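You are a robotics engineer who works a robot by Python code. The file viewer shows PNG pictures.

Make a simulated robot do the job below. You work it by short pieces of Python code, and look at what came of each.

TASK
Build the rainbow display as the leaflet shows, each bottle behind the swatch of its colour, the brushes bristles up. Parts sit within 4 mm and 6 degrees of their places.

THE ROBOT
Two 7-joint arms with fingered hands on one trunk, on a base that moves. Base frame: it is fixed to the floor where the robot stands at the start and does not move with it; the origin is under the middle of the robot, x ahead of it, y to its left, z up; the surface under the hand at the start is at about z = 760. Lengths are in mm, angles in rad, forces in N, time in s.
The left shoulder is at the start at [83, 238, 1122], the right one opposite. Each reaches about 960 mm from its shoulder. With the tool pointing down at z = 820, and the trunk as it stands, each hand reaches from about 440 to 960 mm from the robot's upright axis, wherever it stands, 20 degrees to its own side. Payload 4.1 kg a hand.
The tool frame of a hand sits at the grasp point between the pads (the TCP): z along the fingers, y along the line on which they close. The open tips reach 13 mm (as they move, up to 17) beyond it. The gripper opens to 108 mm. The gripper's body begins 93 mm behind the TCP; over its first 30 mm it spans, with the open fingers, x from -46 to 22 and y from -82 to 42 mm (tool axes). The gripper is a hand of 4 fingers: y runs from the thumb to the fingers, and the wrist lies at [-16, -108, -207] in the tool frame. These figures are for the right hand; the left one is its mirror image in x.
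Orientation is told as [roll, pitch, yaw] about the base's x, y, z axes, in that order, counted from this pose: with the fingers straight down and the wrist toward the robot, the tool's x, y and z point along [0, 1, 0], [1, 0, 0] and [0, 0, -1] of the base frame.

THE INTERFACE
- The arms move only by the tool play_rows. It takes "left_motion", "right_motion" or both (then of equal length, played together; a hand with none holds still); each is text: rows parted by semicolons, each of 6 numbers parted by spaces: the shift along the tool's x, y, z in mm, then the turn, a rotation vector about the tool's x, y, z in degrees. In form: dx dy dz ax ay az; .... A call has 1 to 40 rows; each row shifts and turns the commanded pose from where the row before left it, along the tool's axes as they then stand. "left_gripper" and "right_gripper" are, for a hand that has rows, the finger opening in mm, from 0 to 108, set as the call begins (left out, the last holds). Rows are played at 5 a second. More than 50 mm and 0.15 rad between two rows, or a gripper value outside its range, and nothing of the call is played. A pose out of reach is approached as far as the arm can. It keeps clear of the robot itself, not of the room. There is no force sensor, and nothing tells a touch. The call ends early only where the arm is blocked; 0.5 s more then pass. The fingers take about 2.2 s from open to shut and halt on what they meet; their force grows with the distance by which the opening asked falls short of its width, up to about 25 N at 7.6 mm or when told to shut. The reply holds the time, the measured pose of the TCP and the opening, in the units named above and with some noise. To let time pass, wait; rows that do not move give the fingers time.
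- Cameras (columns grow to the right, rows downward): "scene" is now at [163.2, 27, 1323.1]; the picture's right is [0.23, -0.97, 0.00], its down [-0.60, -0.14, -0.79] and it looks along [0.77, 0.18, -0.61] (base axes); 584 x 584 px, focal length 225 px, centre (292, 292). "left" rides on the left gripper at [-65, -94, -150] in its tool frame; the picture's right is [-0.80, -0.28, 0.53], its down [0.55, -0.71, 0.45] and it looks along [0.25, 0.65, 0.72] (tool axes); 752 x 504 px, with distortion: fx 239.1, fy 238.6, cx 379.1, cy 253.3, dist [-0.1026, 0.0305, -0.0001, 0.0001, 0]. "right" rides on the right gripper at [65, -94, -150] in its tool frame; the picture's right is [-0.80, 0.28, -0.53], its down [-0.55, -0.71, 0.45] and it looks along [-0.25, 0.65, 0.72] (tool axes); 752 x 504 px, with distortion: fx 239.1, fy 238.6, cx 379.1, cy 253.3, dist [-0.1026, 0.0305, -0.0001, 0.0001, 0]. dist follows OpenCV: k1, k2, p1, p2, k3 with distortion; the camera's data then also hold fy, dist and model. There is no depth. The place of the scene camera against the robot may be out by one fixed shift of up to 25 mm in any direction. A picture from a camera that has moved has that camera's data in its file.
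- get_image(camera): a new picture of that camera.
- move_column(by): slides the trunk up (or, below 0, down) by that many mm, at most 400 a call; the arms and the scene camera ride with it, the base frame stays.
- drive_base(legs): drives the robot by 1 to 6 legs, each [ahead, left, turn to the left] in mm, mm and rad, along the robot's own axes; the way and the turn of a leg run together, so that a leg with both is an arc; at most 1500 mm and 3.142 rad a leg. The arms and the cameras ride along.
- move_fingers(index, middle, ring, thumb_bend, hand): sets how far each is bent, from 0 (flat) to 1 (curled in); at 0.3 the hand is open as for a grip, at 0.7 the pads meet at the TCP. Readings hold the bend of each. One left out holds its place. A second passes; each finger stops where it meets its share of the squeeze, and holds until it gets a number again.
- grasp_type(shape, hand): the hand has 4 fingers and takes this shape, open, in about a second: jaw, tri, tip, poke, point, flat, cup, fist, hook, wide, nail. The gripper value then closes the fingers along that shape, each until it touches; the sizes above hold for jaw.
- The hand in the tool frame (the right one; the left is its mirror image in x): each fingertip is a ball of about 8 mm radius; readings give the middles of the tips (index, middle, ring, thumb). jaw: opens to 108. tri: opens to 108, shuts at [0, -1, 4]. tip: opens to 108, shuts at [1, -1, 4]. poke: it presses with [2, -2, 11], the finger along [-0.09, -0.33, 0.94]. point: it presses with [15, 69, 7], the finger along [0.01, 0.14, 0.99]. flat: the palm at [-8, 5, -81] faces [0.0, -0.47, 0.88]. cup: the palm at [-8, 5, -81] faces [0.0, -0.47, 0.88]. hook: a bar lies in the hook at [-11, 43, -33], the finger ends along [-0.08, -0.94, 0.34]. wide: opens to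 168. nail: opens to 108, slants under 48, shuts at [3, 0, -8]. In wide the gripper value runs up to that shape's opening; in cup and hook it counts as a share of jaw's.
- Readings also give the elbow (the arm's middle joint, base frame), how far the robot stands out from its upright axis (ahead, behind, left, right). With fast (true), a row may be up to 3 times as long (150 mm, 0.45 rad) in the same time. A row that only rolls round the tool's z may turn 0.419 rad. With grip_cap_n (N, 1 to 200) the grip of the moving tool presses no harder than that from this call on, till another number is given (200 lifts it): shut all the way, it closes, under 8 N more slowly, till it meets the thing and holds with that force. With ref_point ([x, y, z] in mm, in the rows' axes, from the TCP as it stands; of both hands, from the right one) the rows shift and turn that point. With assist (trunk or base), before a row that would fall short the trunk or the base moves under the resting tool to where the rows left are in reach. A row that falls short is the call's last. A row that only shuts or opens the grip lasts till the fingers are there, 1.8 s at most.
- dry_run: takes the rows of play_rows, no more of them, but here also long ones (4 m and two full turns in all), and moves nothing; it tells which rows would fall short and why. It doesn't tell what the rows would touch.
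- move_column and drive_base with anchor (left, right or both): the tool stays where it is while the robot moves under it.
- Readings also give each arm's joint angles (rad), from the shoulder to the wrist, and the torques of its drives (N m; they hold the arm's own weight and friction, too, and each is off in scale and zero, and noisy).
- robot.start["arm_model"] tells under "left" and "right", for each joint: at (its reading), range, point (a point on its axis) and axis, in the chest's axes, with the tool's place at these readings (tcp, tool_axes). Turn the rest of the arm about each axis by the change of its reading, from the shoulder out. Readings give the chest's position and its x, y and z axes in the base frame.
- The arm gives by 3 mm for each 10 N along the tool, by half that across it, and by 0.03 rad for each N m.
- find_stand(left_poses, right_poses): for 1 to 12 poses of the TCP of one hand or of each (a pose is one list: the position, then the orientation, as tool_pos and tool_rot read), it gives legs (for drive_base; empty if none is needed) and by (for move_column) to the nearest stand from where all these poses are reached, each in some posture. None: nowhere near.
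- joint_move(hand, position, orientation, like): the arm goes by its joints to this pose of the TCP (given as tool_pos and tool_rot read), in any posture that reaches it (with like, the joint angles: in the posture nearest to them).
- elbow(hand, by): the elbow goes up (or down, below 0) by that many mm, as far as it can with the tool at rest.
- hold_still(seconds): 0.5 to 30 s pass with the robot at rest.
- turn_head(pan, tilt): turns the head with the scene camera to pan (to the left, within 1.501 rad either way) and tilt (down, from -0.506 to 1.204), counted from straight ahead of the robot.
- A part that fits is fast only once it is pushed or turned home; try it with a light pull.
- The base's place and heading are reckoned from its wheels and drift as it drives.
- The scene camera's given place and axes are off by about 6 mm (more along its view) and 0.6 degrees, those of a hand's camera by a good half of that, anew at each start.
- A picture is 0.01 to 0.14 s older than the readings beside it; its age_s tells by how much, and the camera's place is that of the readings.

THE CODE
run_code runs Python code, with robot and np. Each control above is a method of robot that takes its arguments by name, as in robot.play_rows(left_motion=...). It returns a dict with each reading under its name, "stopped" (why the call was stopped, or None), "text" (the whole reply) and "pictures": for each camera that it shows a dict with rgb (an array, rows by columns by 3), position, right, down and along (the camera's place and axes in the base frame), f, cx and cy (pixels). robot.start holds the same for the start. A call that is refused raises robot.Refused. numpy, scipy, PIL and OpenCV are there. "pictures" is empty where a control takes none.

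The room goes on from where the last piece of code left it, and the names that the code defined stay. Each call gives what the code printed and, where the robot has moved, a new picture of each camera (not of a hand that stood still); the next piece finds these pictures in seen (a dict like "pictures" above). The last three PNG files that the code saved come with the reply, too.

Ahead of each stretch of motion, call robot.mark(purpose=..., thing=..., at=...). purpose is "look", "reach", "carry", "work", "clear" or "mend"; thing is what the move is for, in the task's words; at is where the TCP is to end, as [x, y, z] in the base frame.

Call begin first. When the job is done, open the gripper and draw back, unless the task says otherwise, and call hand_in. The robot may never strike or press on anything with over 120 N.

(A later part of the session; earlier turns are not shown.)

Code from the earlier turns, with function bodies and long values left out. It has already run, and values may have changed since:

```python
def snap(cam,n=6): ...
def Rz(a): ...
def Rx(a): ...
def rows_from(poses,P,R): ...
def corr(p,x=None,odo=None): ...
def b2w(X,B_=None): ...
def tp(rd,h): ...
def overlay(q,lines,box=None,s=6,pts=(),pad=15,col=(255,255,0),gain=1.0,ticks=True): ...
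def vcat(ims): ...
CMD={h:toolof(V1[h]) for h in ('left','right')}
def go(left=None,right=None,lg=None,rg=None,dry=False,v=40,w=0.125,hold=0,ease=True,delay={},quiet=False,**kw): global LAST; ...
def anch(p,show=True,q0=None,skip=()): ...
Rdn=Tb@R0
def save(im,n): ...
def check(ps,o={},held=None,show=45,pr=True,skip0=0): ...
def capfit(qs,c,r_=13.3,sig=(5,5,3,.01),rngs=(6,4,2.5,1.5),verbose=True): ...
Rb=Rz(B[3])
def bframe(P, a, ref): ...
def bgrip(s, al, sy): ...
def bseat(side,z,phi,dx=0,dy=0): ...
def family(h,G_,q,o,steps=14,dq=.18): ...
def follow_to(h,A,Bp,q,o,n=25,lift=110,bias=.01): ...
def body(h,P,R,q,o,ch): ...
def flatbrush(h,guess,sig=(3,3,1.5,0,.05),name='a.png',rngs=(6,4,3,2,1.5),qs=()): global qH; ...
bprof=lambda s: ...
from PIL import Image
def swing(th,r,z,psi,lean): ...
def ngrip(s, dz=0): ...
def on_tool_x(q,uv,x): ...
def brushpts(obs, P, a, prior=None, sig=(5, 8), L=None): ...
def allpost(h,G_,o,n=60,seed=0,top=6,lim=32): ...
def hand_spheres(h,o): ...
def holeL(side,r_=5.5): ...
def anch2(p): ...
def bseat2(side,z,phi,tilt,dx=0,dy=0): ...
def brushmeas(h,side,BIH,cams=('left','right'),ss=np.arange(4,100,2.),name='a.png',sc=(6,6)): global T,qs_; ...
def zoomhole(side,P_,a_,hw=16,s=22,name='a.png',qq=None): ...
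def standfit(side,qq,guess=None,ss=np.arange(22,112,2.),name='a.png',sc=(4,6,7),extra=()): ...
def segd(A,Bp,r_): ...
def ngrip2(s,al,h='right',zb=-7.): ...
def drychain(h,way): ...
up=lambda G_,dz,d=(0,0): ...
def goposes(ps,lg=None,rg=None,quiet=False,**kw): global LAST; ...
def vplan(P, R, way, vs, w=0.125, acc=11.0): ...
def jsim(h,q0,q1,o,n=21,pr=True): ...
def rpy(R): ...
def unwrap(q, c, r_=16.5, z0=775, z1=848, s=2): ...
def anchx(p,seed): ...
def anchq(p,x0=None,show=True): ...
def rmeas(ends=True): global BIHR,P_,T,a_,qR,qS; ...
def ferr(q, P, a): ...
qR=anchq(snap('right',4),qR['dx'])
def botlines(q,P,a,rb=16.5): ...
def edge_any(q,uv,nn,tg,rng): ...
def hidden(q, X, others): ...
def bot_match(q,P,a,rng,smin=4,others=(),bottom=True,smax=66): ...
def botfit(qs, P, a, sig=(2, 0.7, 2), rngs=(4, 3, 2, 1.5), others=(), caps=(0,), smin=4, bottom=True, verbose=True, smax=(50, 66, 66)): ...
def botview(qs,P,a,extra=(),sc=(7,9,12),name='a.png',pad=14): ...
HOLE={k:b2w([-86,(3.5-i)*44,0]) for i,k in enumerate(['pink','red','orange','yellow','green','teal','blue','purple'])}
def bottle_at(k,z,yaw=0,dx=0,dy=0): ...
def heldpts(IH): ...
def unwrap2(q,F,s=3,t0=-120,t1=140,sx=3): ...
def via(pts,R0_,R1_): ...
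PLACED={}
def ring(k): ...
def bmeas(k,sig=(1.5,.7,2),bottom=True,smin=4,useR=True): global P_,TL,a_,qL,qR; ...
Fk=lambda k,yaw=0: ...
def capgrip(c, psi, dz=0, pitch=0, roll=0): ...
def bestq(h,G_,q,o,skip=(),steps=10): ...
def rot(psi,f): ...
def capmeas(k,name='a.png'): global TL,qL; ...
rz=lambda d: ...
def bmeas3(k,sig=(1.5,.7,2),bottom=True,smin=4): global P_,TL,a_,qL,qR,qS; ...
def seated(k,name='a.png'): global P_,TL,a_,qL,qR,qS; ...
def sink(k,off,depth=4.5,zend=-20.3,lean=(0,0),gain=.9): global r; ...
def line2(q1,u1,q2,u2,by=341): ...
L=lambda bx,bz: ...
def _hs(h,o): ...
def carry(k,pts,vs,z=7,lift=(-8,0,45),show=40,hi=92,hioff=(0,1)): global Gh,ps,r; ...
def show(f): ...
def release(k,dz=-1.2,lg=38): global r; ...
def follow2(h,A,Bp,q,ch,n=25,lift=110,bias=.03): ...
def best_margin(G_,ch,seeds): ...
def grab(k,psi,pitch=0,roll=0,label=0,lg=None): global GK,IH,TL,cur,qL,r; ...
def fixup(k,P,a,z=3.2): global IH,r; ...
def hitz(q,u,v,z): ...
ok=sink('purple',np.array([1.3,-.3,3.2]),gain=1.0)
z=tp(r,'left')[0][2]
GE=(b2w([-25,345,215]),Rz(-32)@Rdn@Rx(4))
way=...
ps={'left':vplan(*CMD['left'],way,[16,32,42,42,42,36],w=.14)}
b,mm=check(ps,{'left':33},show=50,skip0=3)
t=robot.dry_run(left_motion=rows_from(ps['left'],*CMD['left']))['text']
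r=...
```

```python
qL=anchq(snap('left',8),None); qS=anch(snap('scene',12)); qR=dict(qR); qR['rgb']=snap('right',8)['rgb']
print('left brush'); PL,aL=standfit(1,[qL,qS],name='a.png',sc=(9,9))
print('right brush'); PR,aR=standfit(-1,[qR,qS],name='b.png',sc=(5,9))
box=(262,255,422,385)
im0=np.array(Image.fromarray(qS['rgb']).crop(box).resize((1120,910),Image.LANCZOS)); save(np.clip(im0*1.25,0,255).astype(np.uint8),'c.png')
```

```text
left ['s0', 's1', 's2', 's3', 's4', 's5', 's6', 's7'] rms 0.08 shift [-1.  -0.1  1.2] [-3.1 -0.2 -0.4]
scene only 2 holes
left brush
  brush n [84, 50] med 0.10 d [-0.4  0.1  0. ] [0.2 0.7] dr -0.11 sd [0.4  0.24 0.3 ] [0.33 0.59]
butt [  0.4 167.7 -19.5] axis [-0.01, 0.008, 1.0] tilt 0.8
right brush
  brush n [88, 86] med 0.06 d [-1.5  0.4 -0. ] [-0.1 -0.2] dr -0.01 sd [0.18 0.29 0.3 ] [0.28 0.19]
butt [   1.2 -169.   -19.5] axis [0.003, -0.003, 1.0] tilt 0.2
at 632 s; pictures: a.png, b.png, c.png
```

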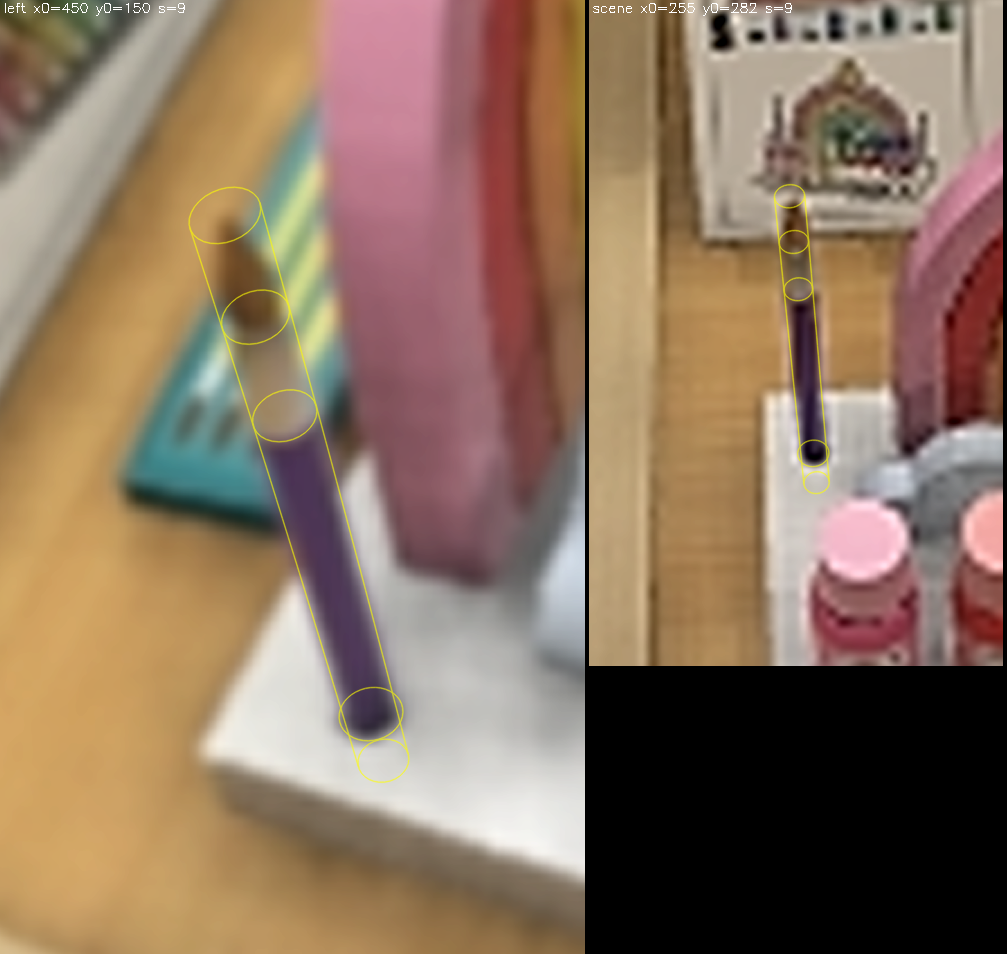

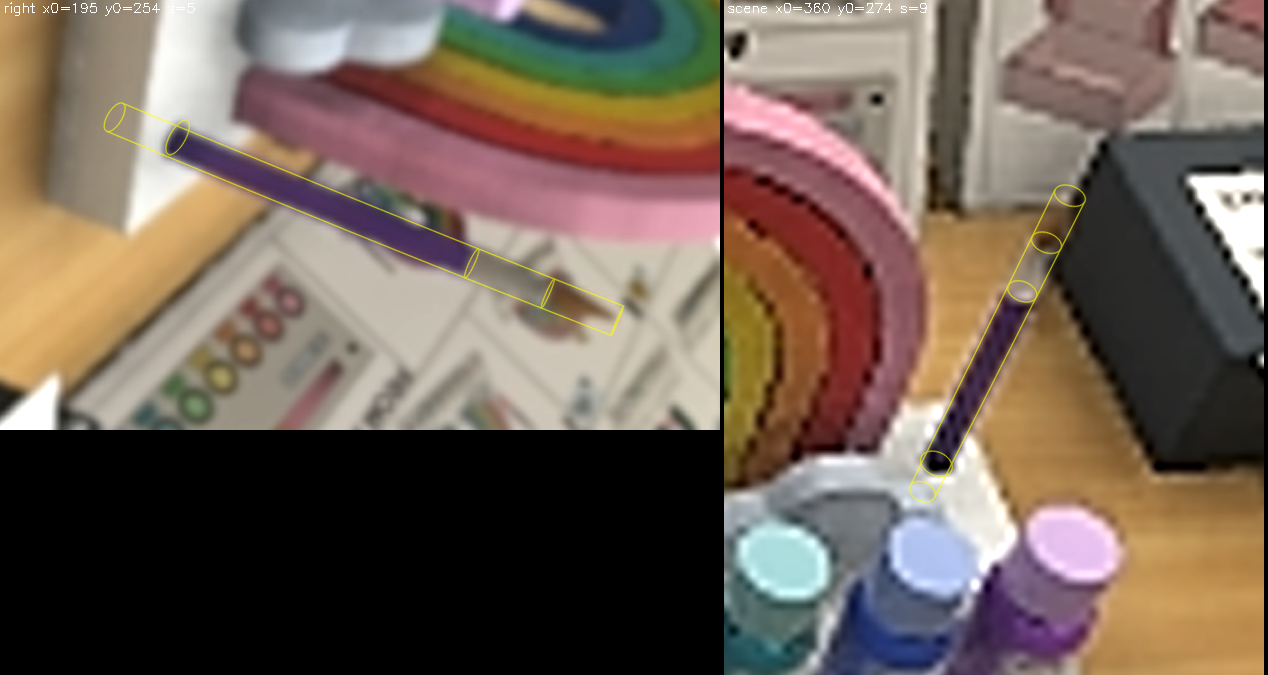

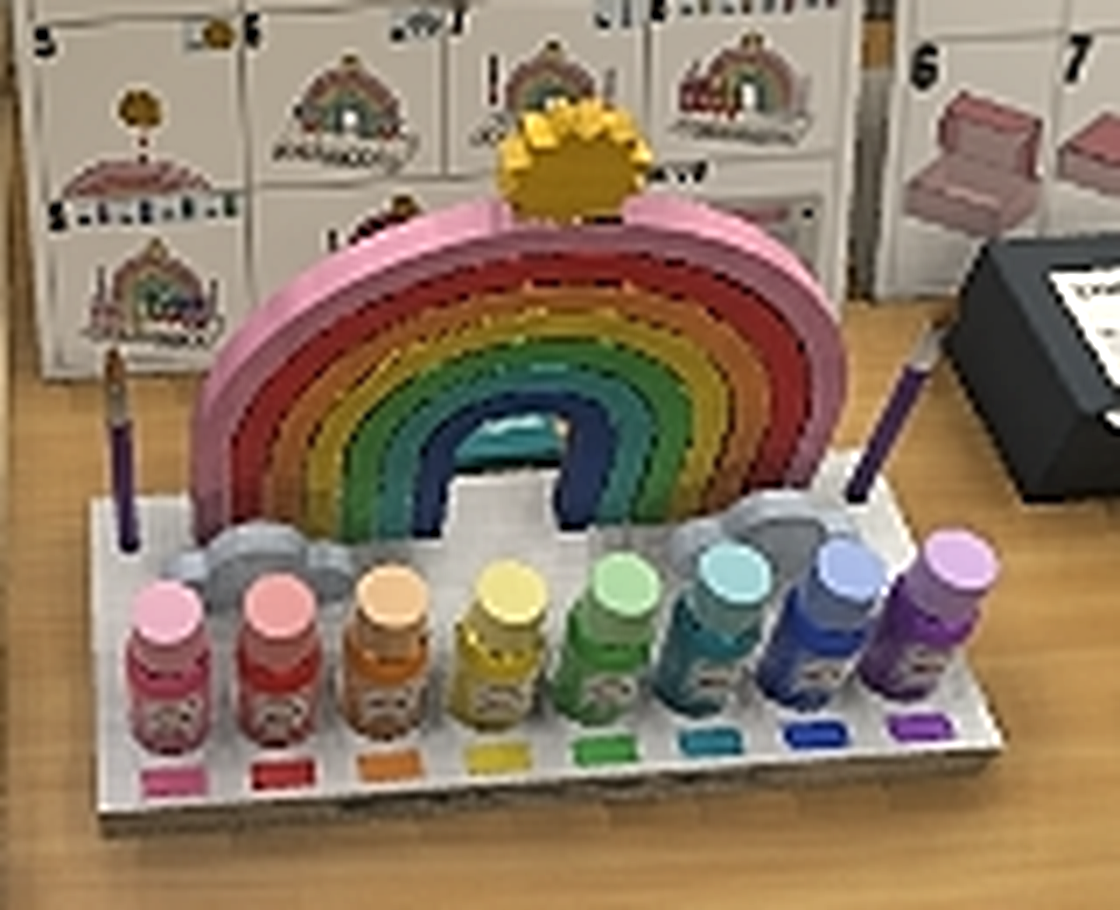

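```python
th=np.linspace(0,2*np.pi,40)
def capring(k): return PLACED[k]+13.3*np.c_[np.cos(th),np.sin(th),0*th]
L=[capring(k) for k in HOLE]
save(vcat([overlay(qS,L,box=(270,325,410,372),s=11,gain=1.1),overlay(qL,L,box=(500,0,720,270),s=4,gain=1.15)]),'a.png')
for k in HOLE:
    try:
        c=capfit([qL,qS],PLACED[k],sig=(3,3,3,.01)); print(k,(Rb.T@(c-PLACED[k])).round(1))
    except Exception as e: print(k,e)
save(np.clip(np.array(Image.fromarray(qR['rgb']).crop((150,100,480,380)).resize((1320,1120),Image.LANCZOS).rotate(110,expand=True))*1.2,0,255).astype(np.uint8),'b.png')
```

```text
cap [580.   85.  870.4] r 13.30 n [36, 35] med 0.19 d [ 0.9 -0.7 -1.3]
pink [ 1.  -0.6 -1.3]
  cap [573.9  42.7 870.8] r 13.30 n [36, 36] med 0.14 d [-0.   0.7 -0.9]
red [-0.1  0.7 -0.9]
  cap [569.9  -0.6 870.9] r 13.30 n [36, 36] med 0.11 d [ 1.   1.  -0.8]
orange [ 0.9  1.1 -0.8]
  cap [562.9 -45.8 870.8] r 13.30 n [36, 36] med 0.17 d [-0.8 -0.4 -0.9]
yellow [-0.8 -0.5 -0.9]
  cap [557.9 -89.5 870.6] r 13.30 n [36, 33] med 0.20 d [-0.8 -0.5 -1.1]
green [-0.7 -0.6 -1.1]
  cap [ 554.6 -133.2  870.6] r 13.30 n [36, 36] med 0.15 d [ 1.  -0.4 -1.1]
teal [ 1.1 -0.3 -1.1]
  cap [ 547.5 -178.5  869.7] r 13.30 n [36, 36] med 0.23 d [-0.9 -2.  -2. ]
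blue [-0.7 -2.1 -2. ]
  cap [ 543.8 -221.4  870.2] r 13.30 n [28, 36] med 0.13 d [ 0.5 -1.3 -1.5]
purple [ 0.6 -1.2 -1.5]
at 632 s; pictures: a.png, b.png
```

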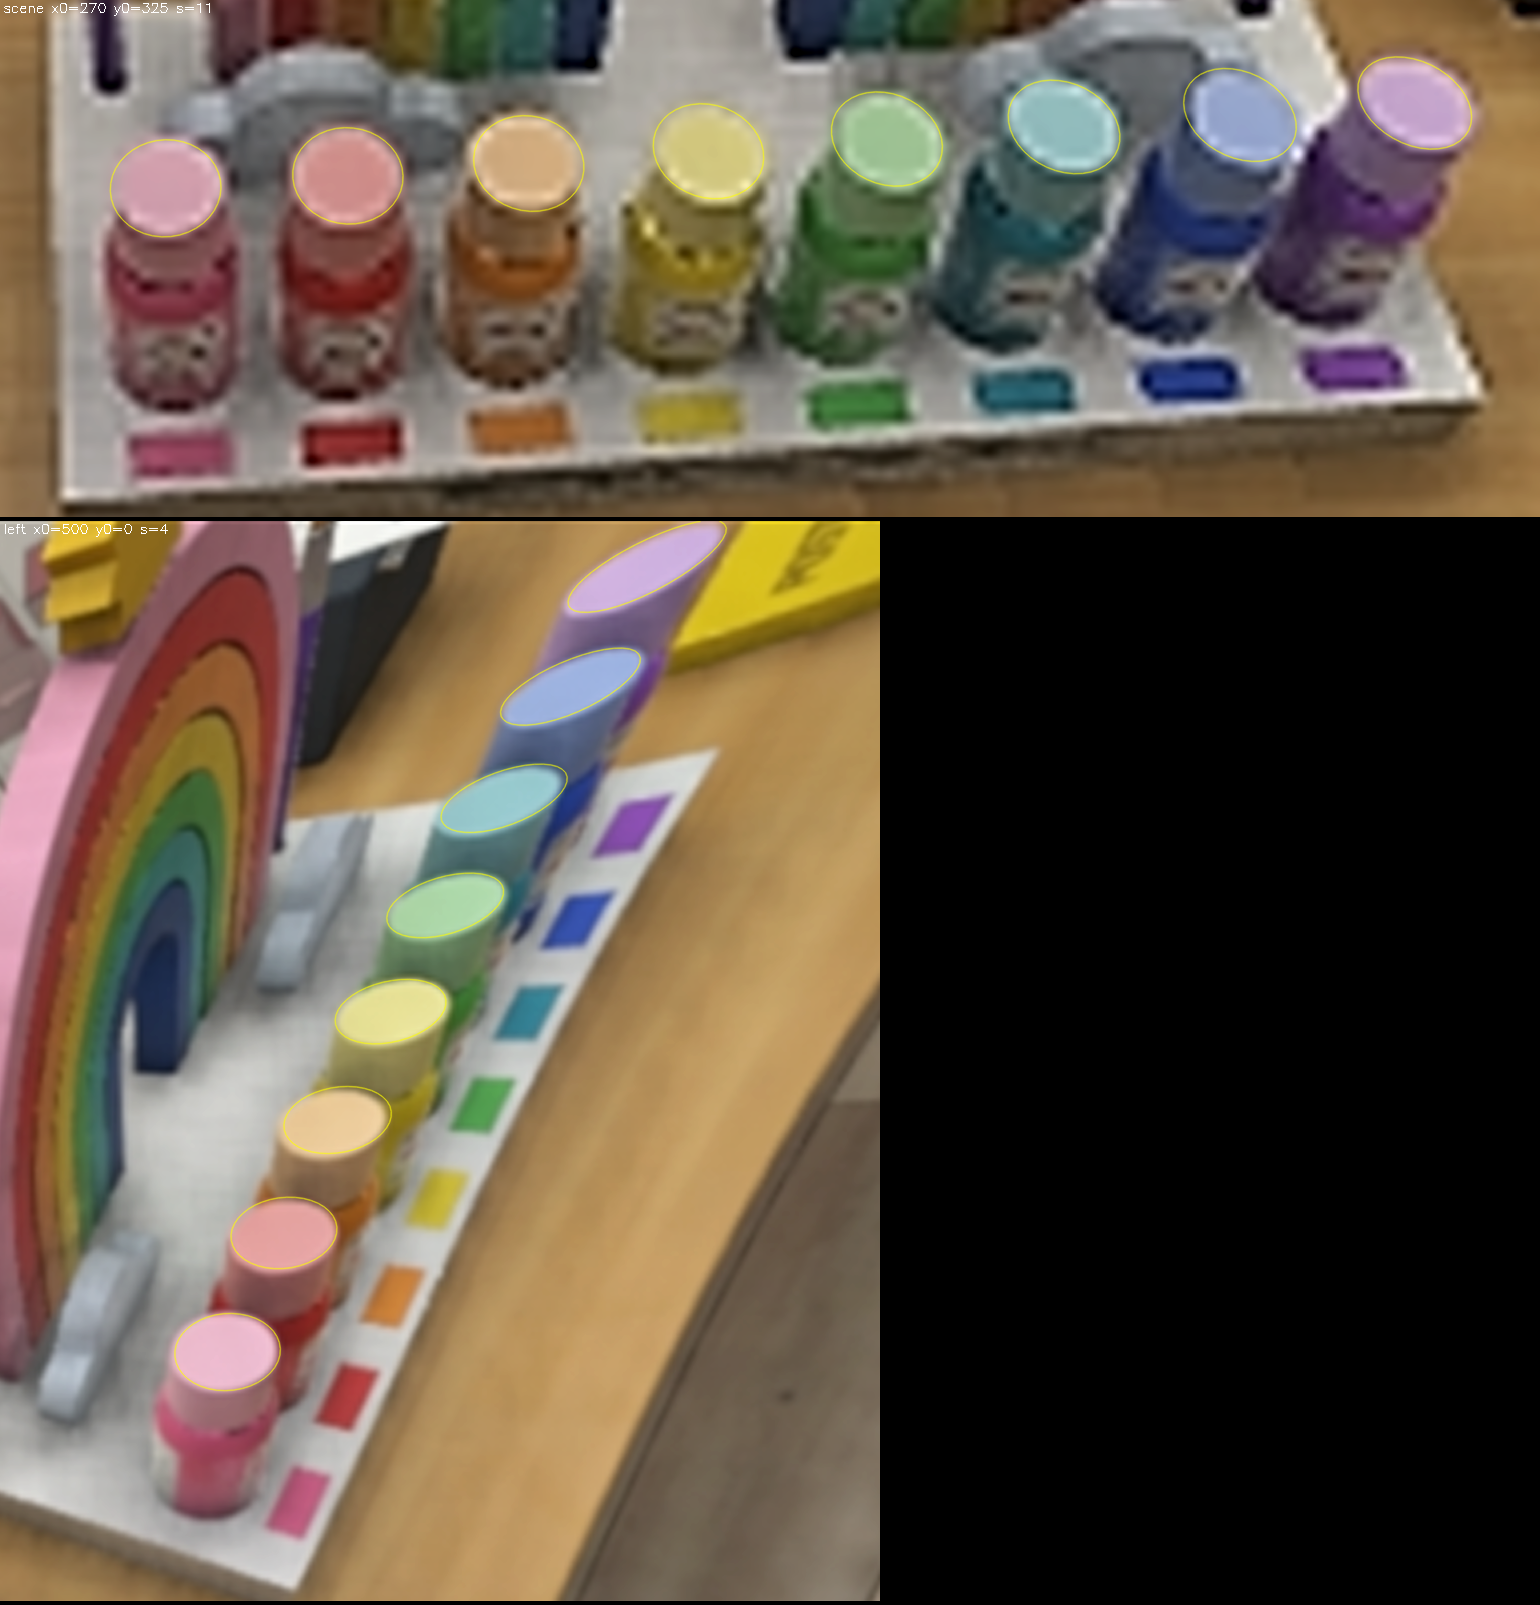

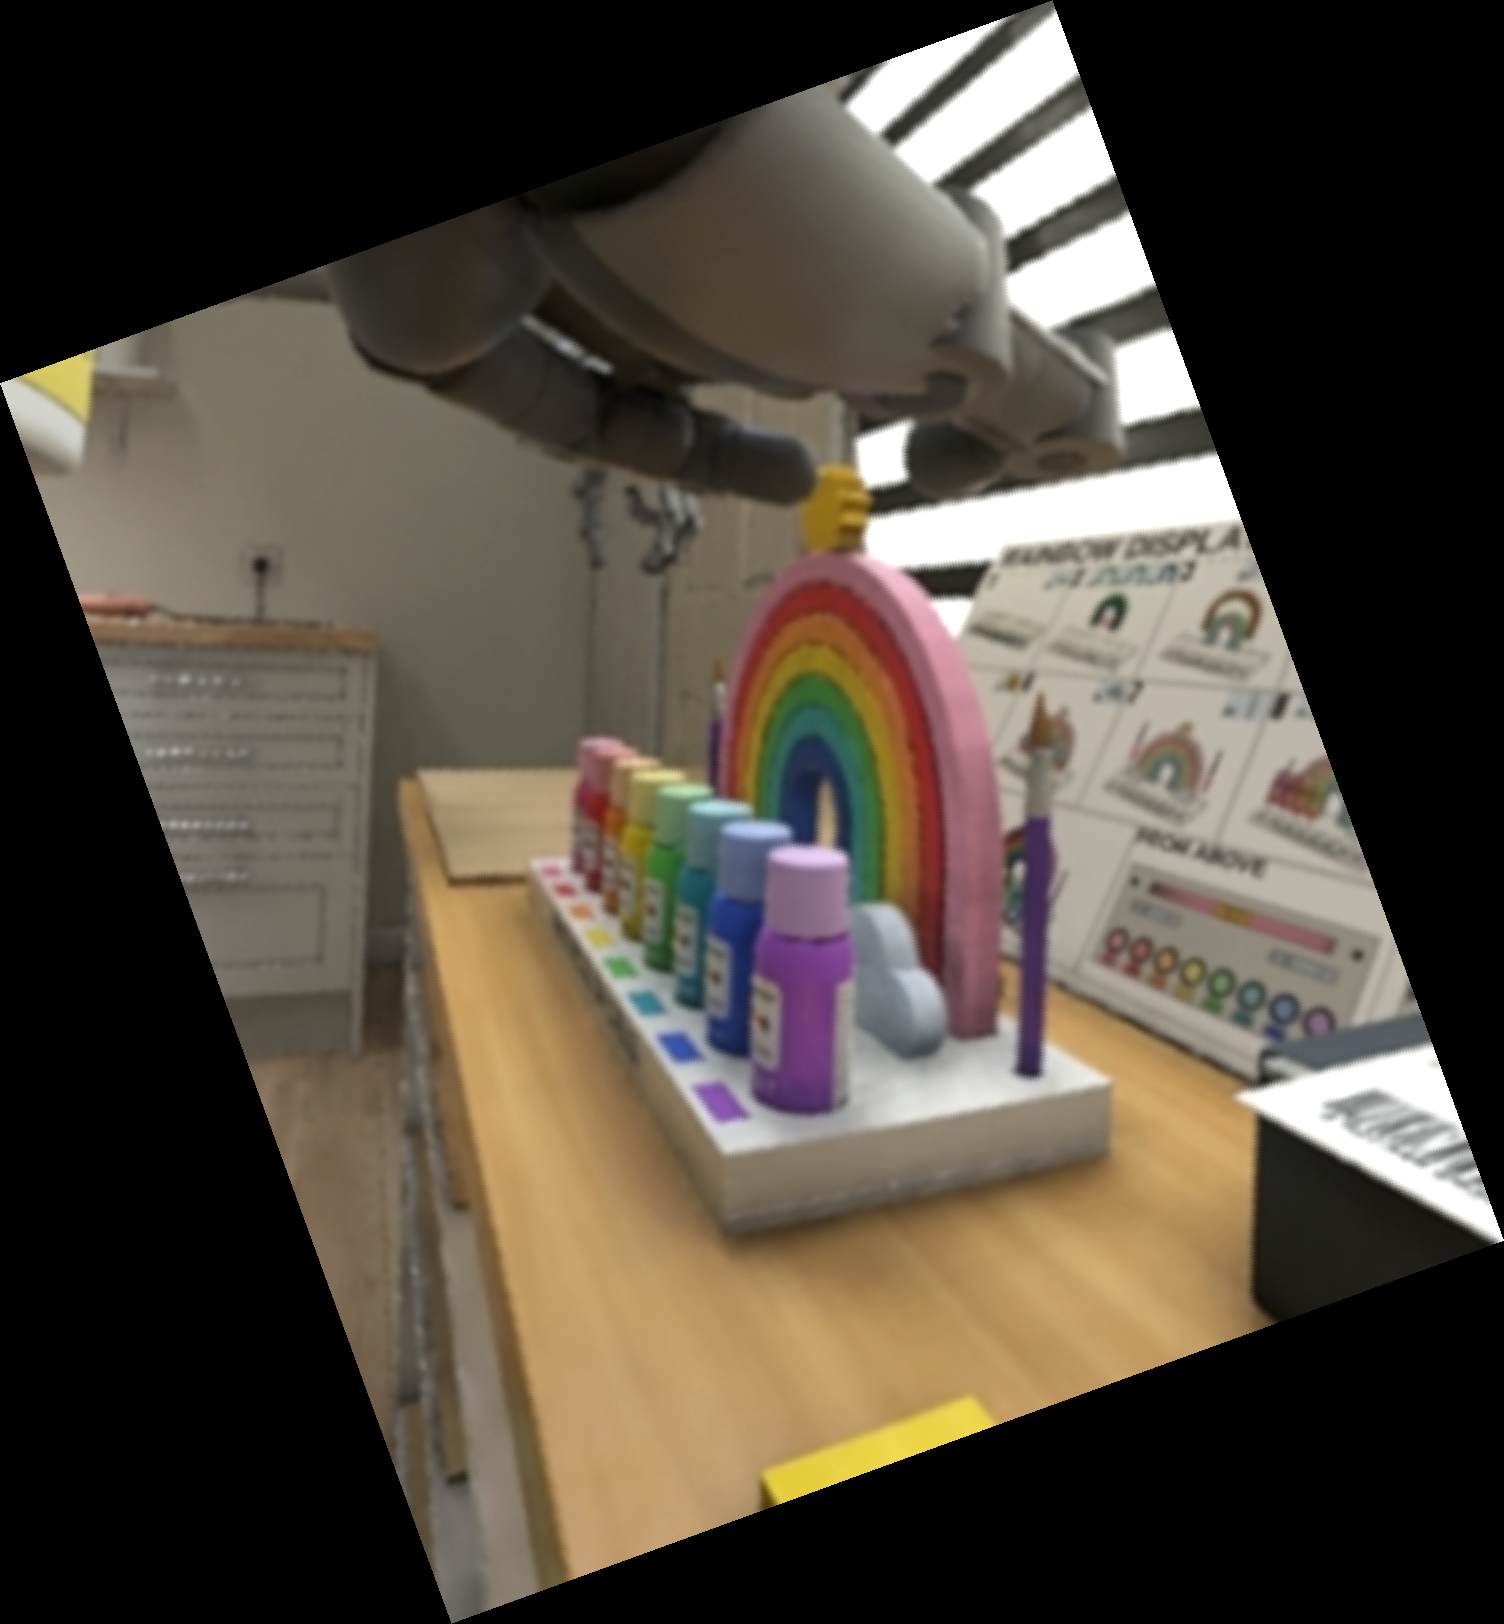

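```python
WL=up(CMD['left'],35,(-5,70)); WR=up(CMD['right'],45,(-45,-75))
ps=go(left=[WL],right=[WR],v=18,dry=True)
b,mm=check(ps,{'left':80,'right':80},show=90)
t=robot.dry_run(left_motion=rows_from(ps['left'],*CMD['left']),right_motion=rows_from(ps['right'],*CMD['right']))['text']
if t.startswith('every') and min(v[0] for v in b.values())>25:
    robot.mark(purpose='clear',thing='rainbow display',at=[float(x) for x in WR[0]])
    r=goposes(ps,lg=80,rg=80)
    qS2=corr(snap('scene',12)); save(np.clip(np.array(Image.fromarray(qS2['rgb']).crop((262,255,422,385)).resize((1120,910),Image.LANCZOS))*1.25,0,255).astype(np.uint8),'c.png')
    standfit(1,[anchq(snap('left',8),None),qS2],name='a.png',sc=(9,9)); standfit(-1,[corr(snap('right',8)),qS2],name='b.png',sc=(5,9))
```

```text
8 rows: every row is in reach
8 clear: {} {'left': (0.08, 'j', 4, 'row', 2), 'right': (0.46, 'j', 1, 'row', 7)} {'left': [1.69, 1.55, -1.84, 2.43, 1.12, -0.72, 0.87], 'right': [-0.69, 1.26, 0.34, 1.56, -0.35, 1.46, -0.12]}
left t 634.5 pos [-30.1 412.2 249.7] err [-0.4  -2.82 -0.3 ] rot err [0.08 0.1  0.49] w 79.9 elbow [424.6, 684.1, 1360.9] q [ 1.74  1.54 -1.89  2.44  1.1  -0.72  0.92]
right t 634.5 pos [-183.8 -370.9  235.4] err [ 1.11 -1.07  0.4 ] rot err [0.11 0.02 0.01] w 79.5 elbow [-4.7, -436.5, 1148.1] q [-0.7   1.26  0.34  1.55 -0.34  1.47 -0.13]
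left ['s0', 's1', 's2', 's4', 's5', 's6', 's7'] rms 0.08 shift [-0.7  0.9  1.3] [-2.6 -0.6 -3.3]
  brush n [84, 51] med 0.11 d [-0.1  0.3  0. ] [0.3 0.2] dr -0.10 sd [0.36 0.26 0.3 ] [0.35 0.48]
butt [ -0.  167.6 -19.5] axis [-0.001, 0.006, 1.0] tilt 0.3
  brush n [83, 90] med 0.06 d [ 1.  -0.3 -0. ] [-0.1  0.4] dr -0.03 sd [0.23 0.29 0.3 ] [0.27 0.26]
butt [  -0.7 -167.4  -19.5] axis [-0.006, 0.002, 1.0] tilt 0.4
at 635 s; pictures: scene, right, left, c.png, a.png, b.png
```

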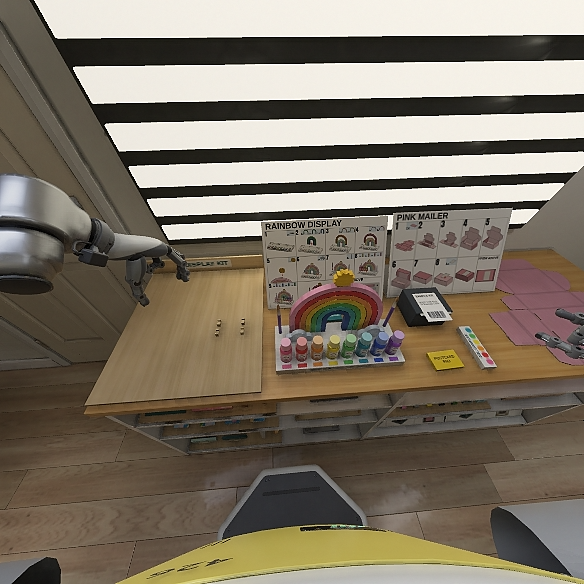

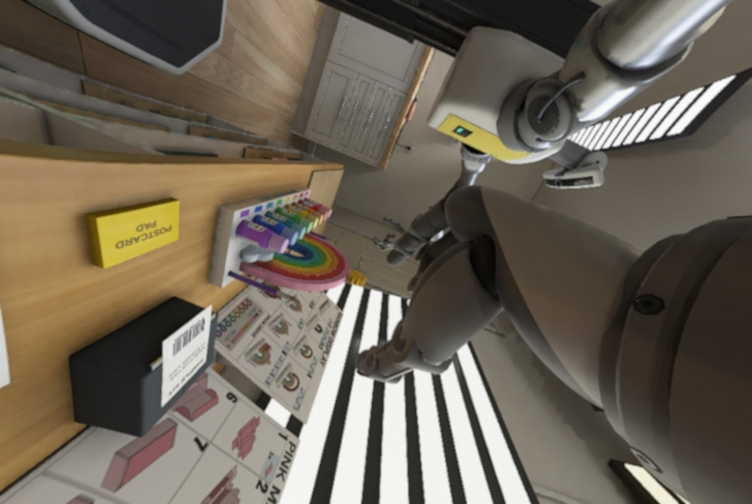

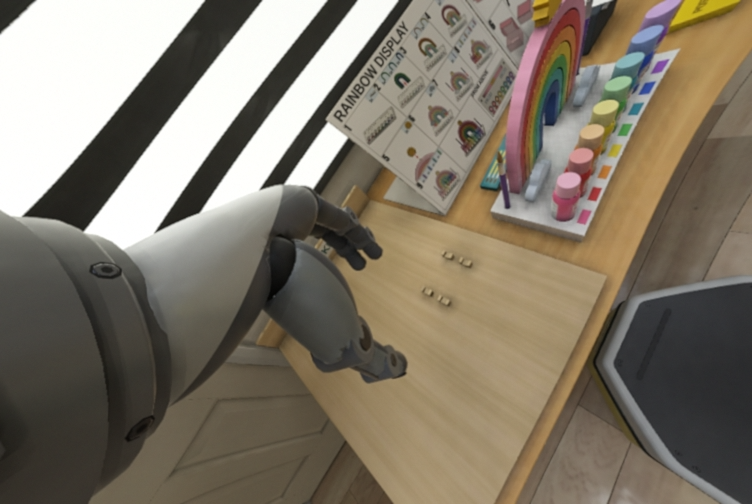

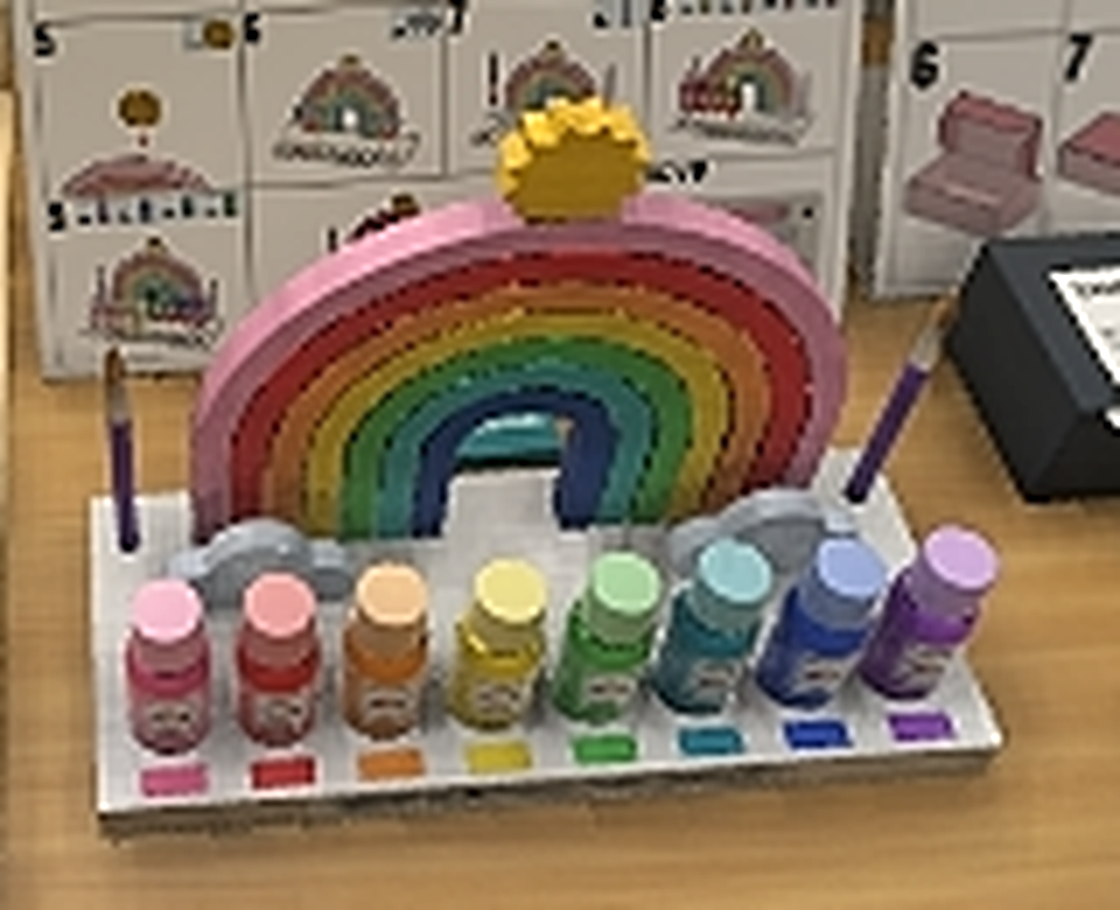

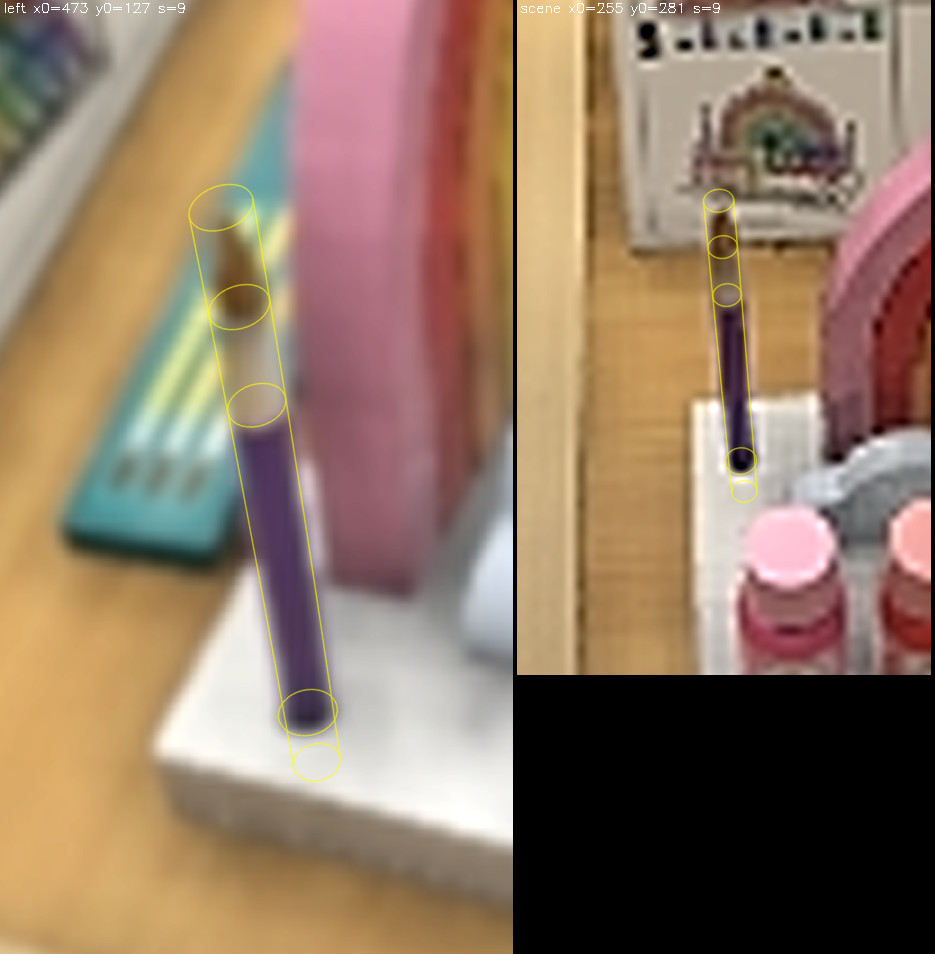

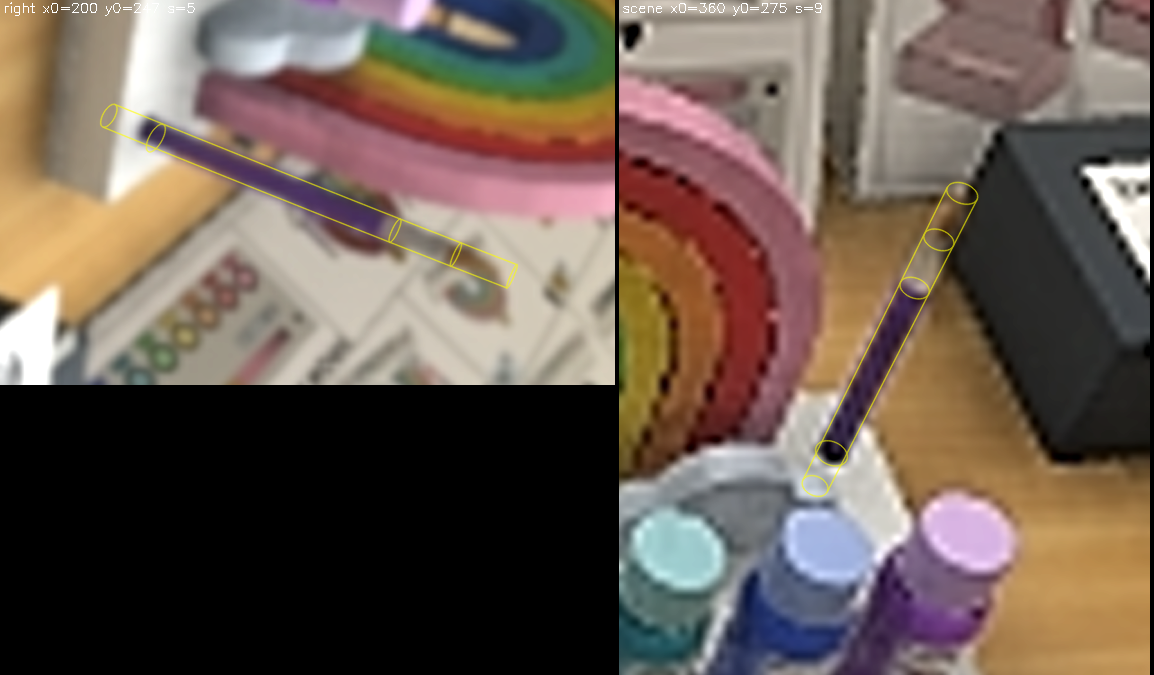

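Request:
hand_in()

```text
Handed in.
```

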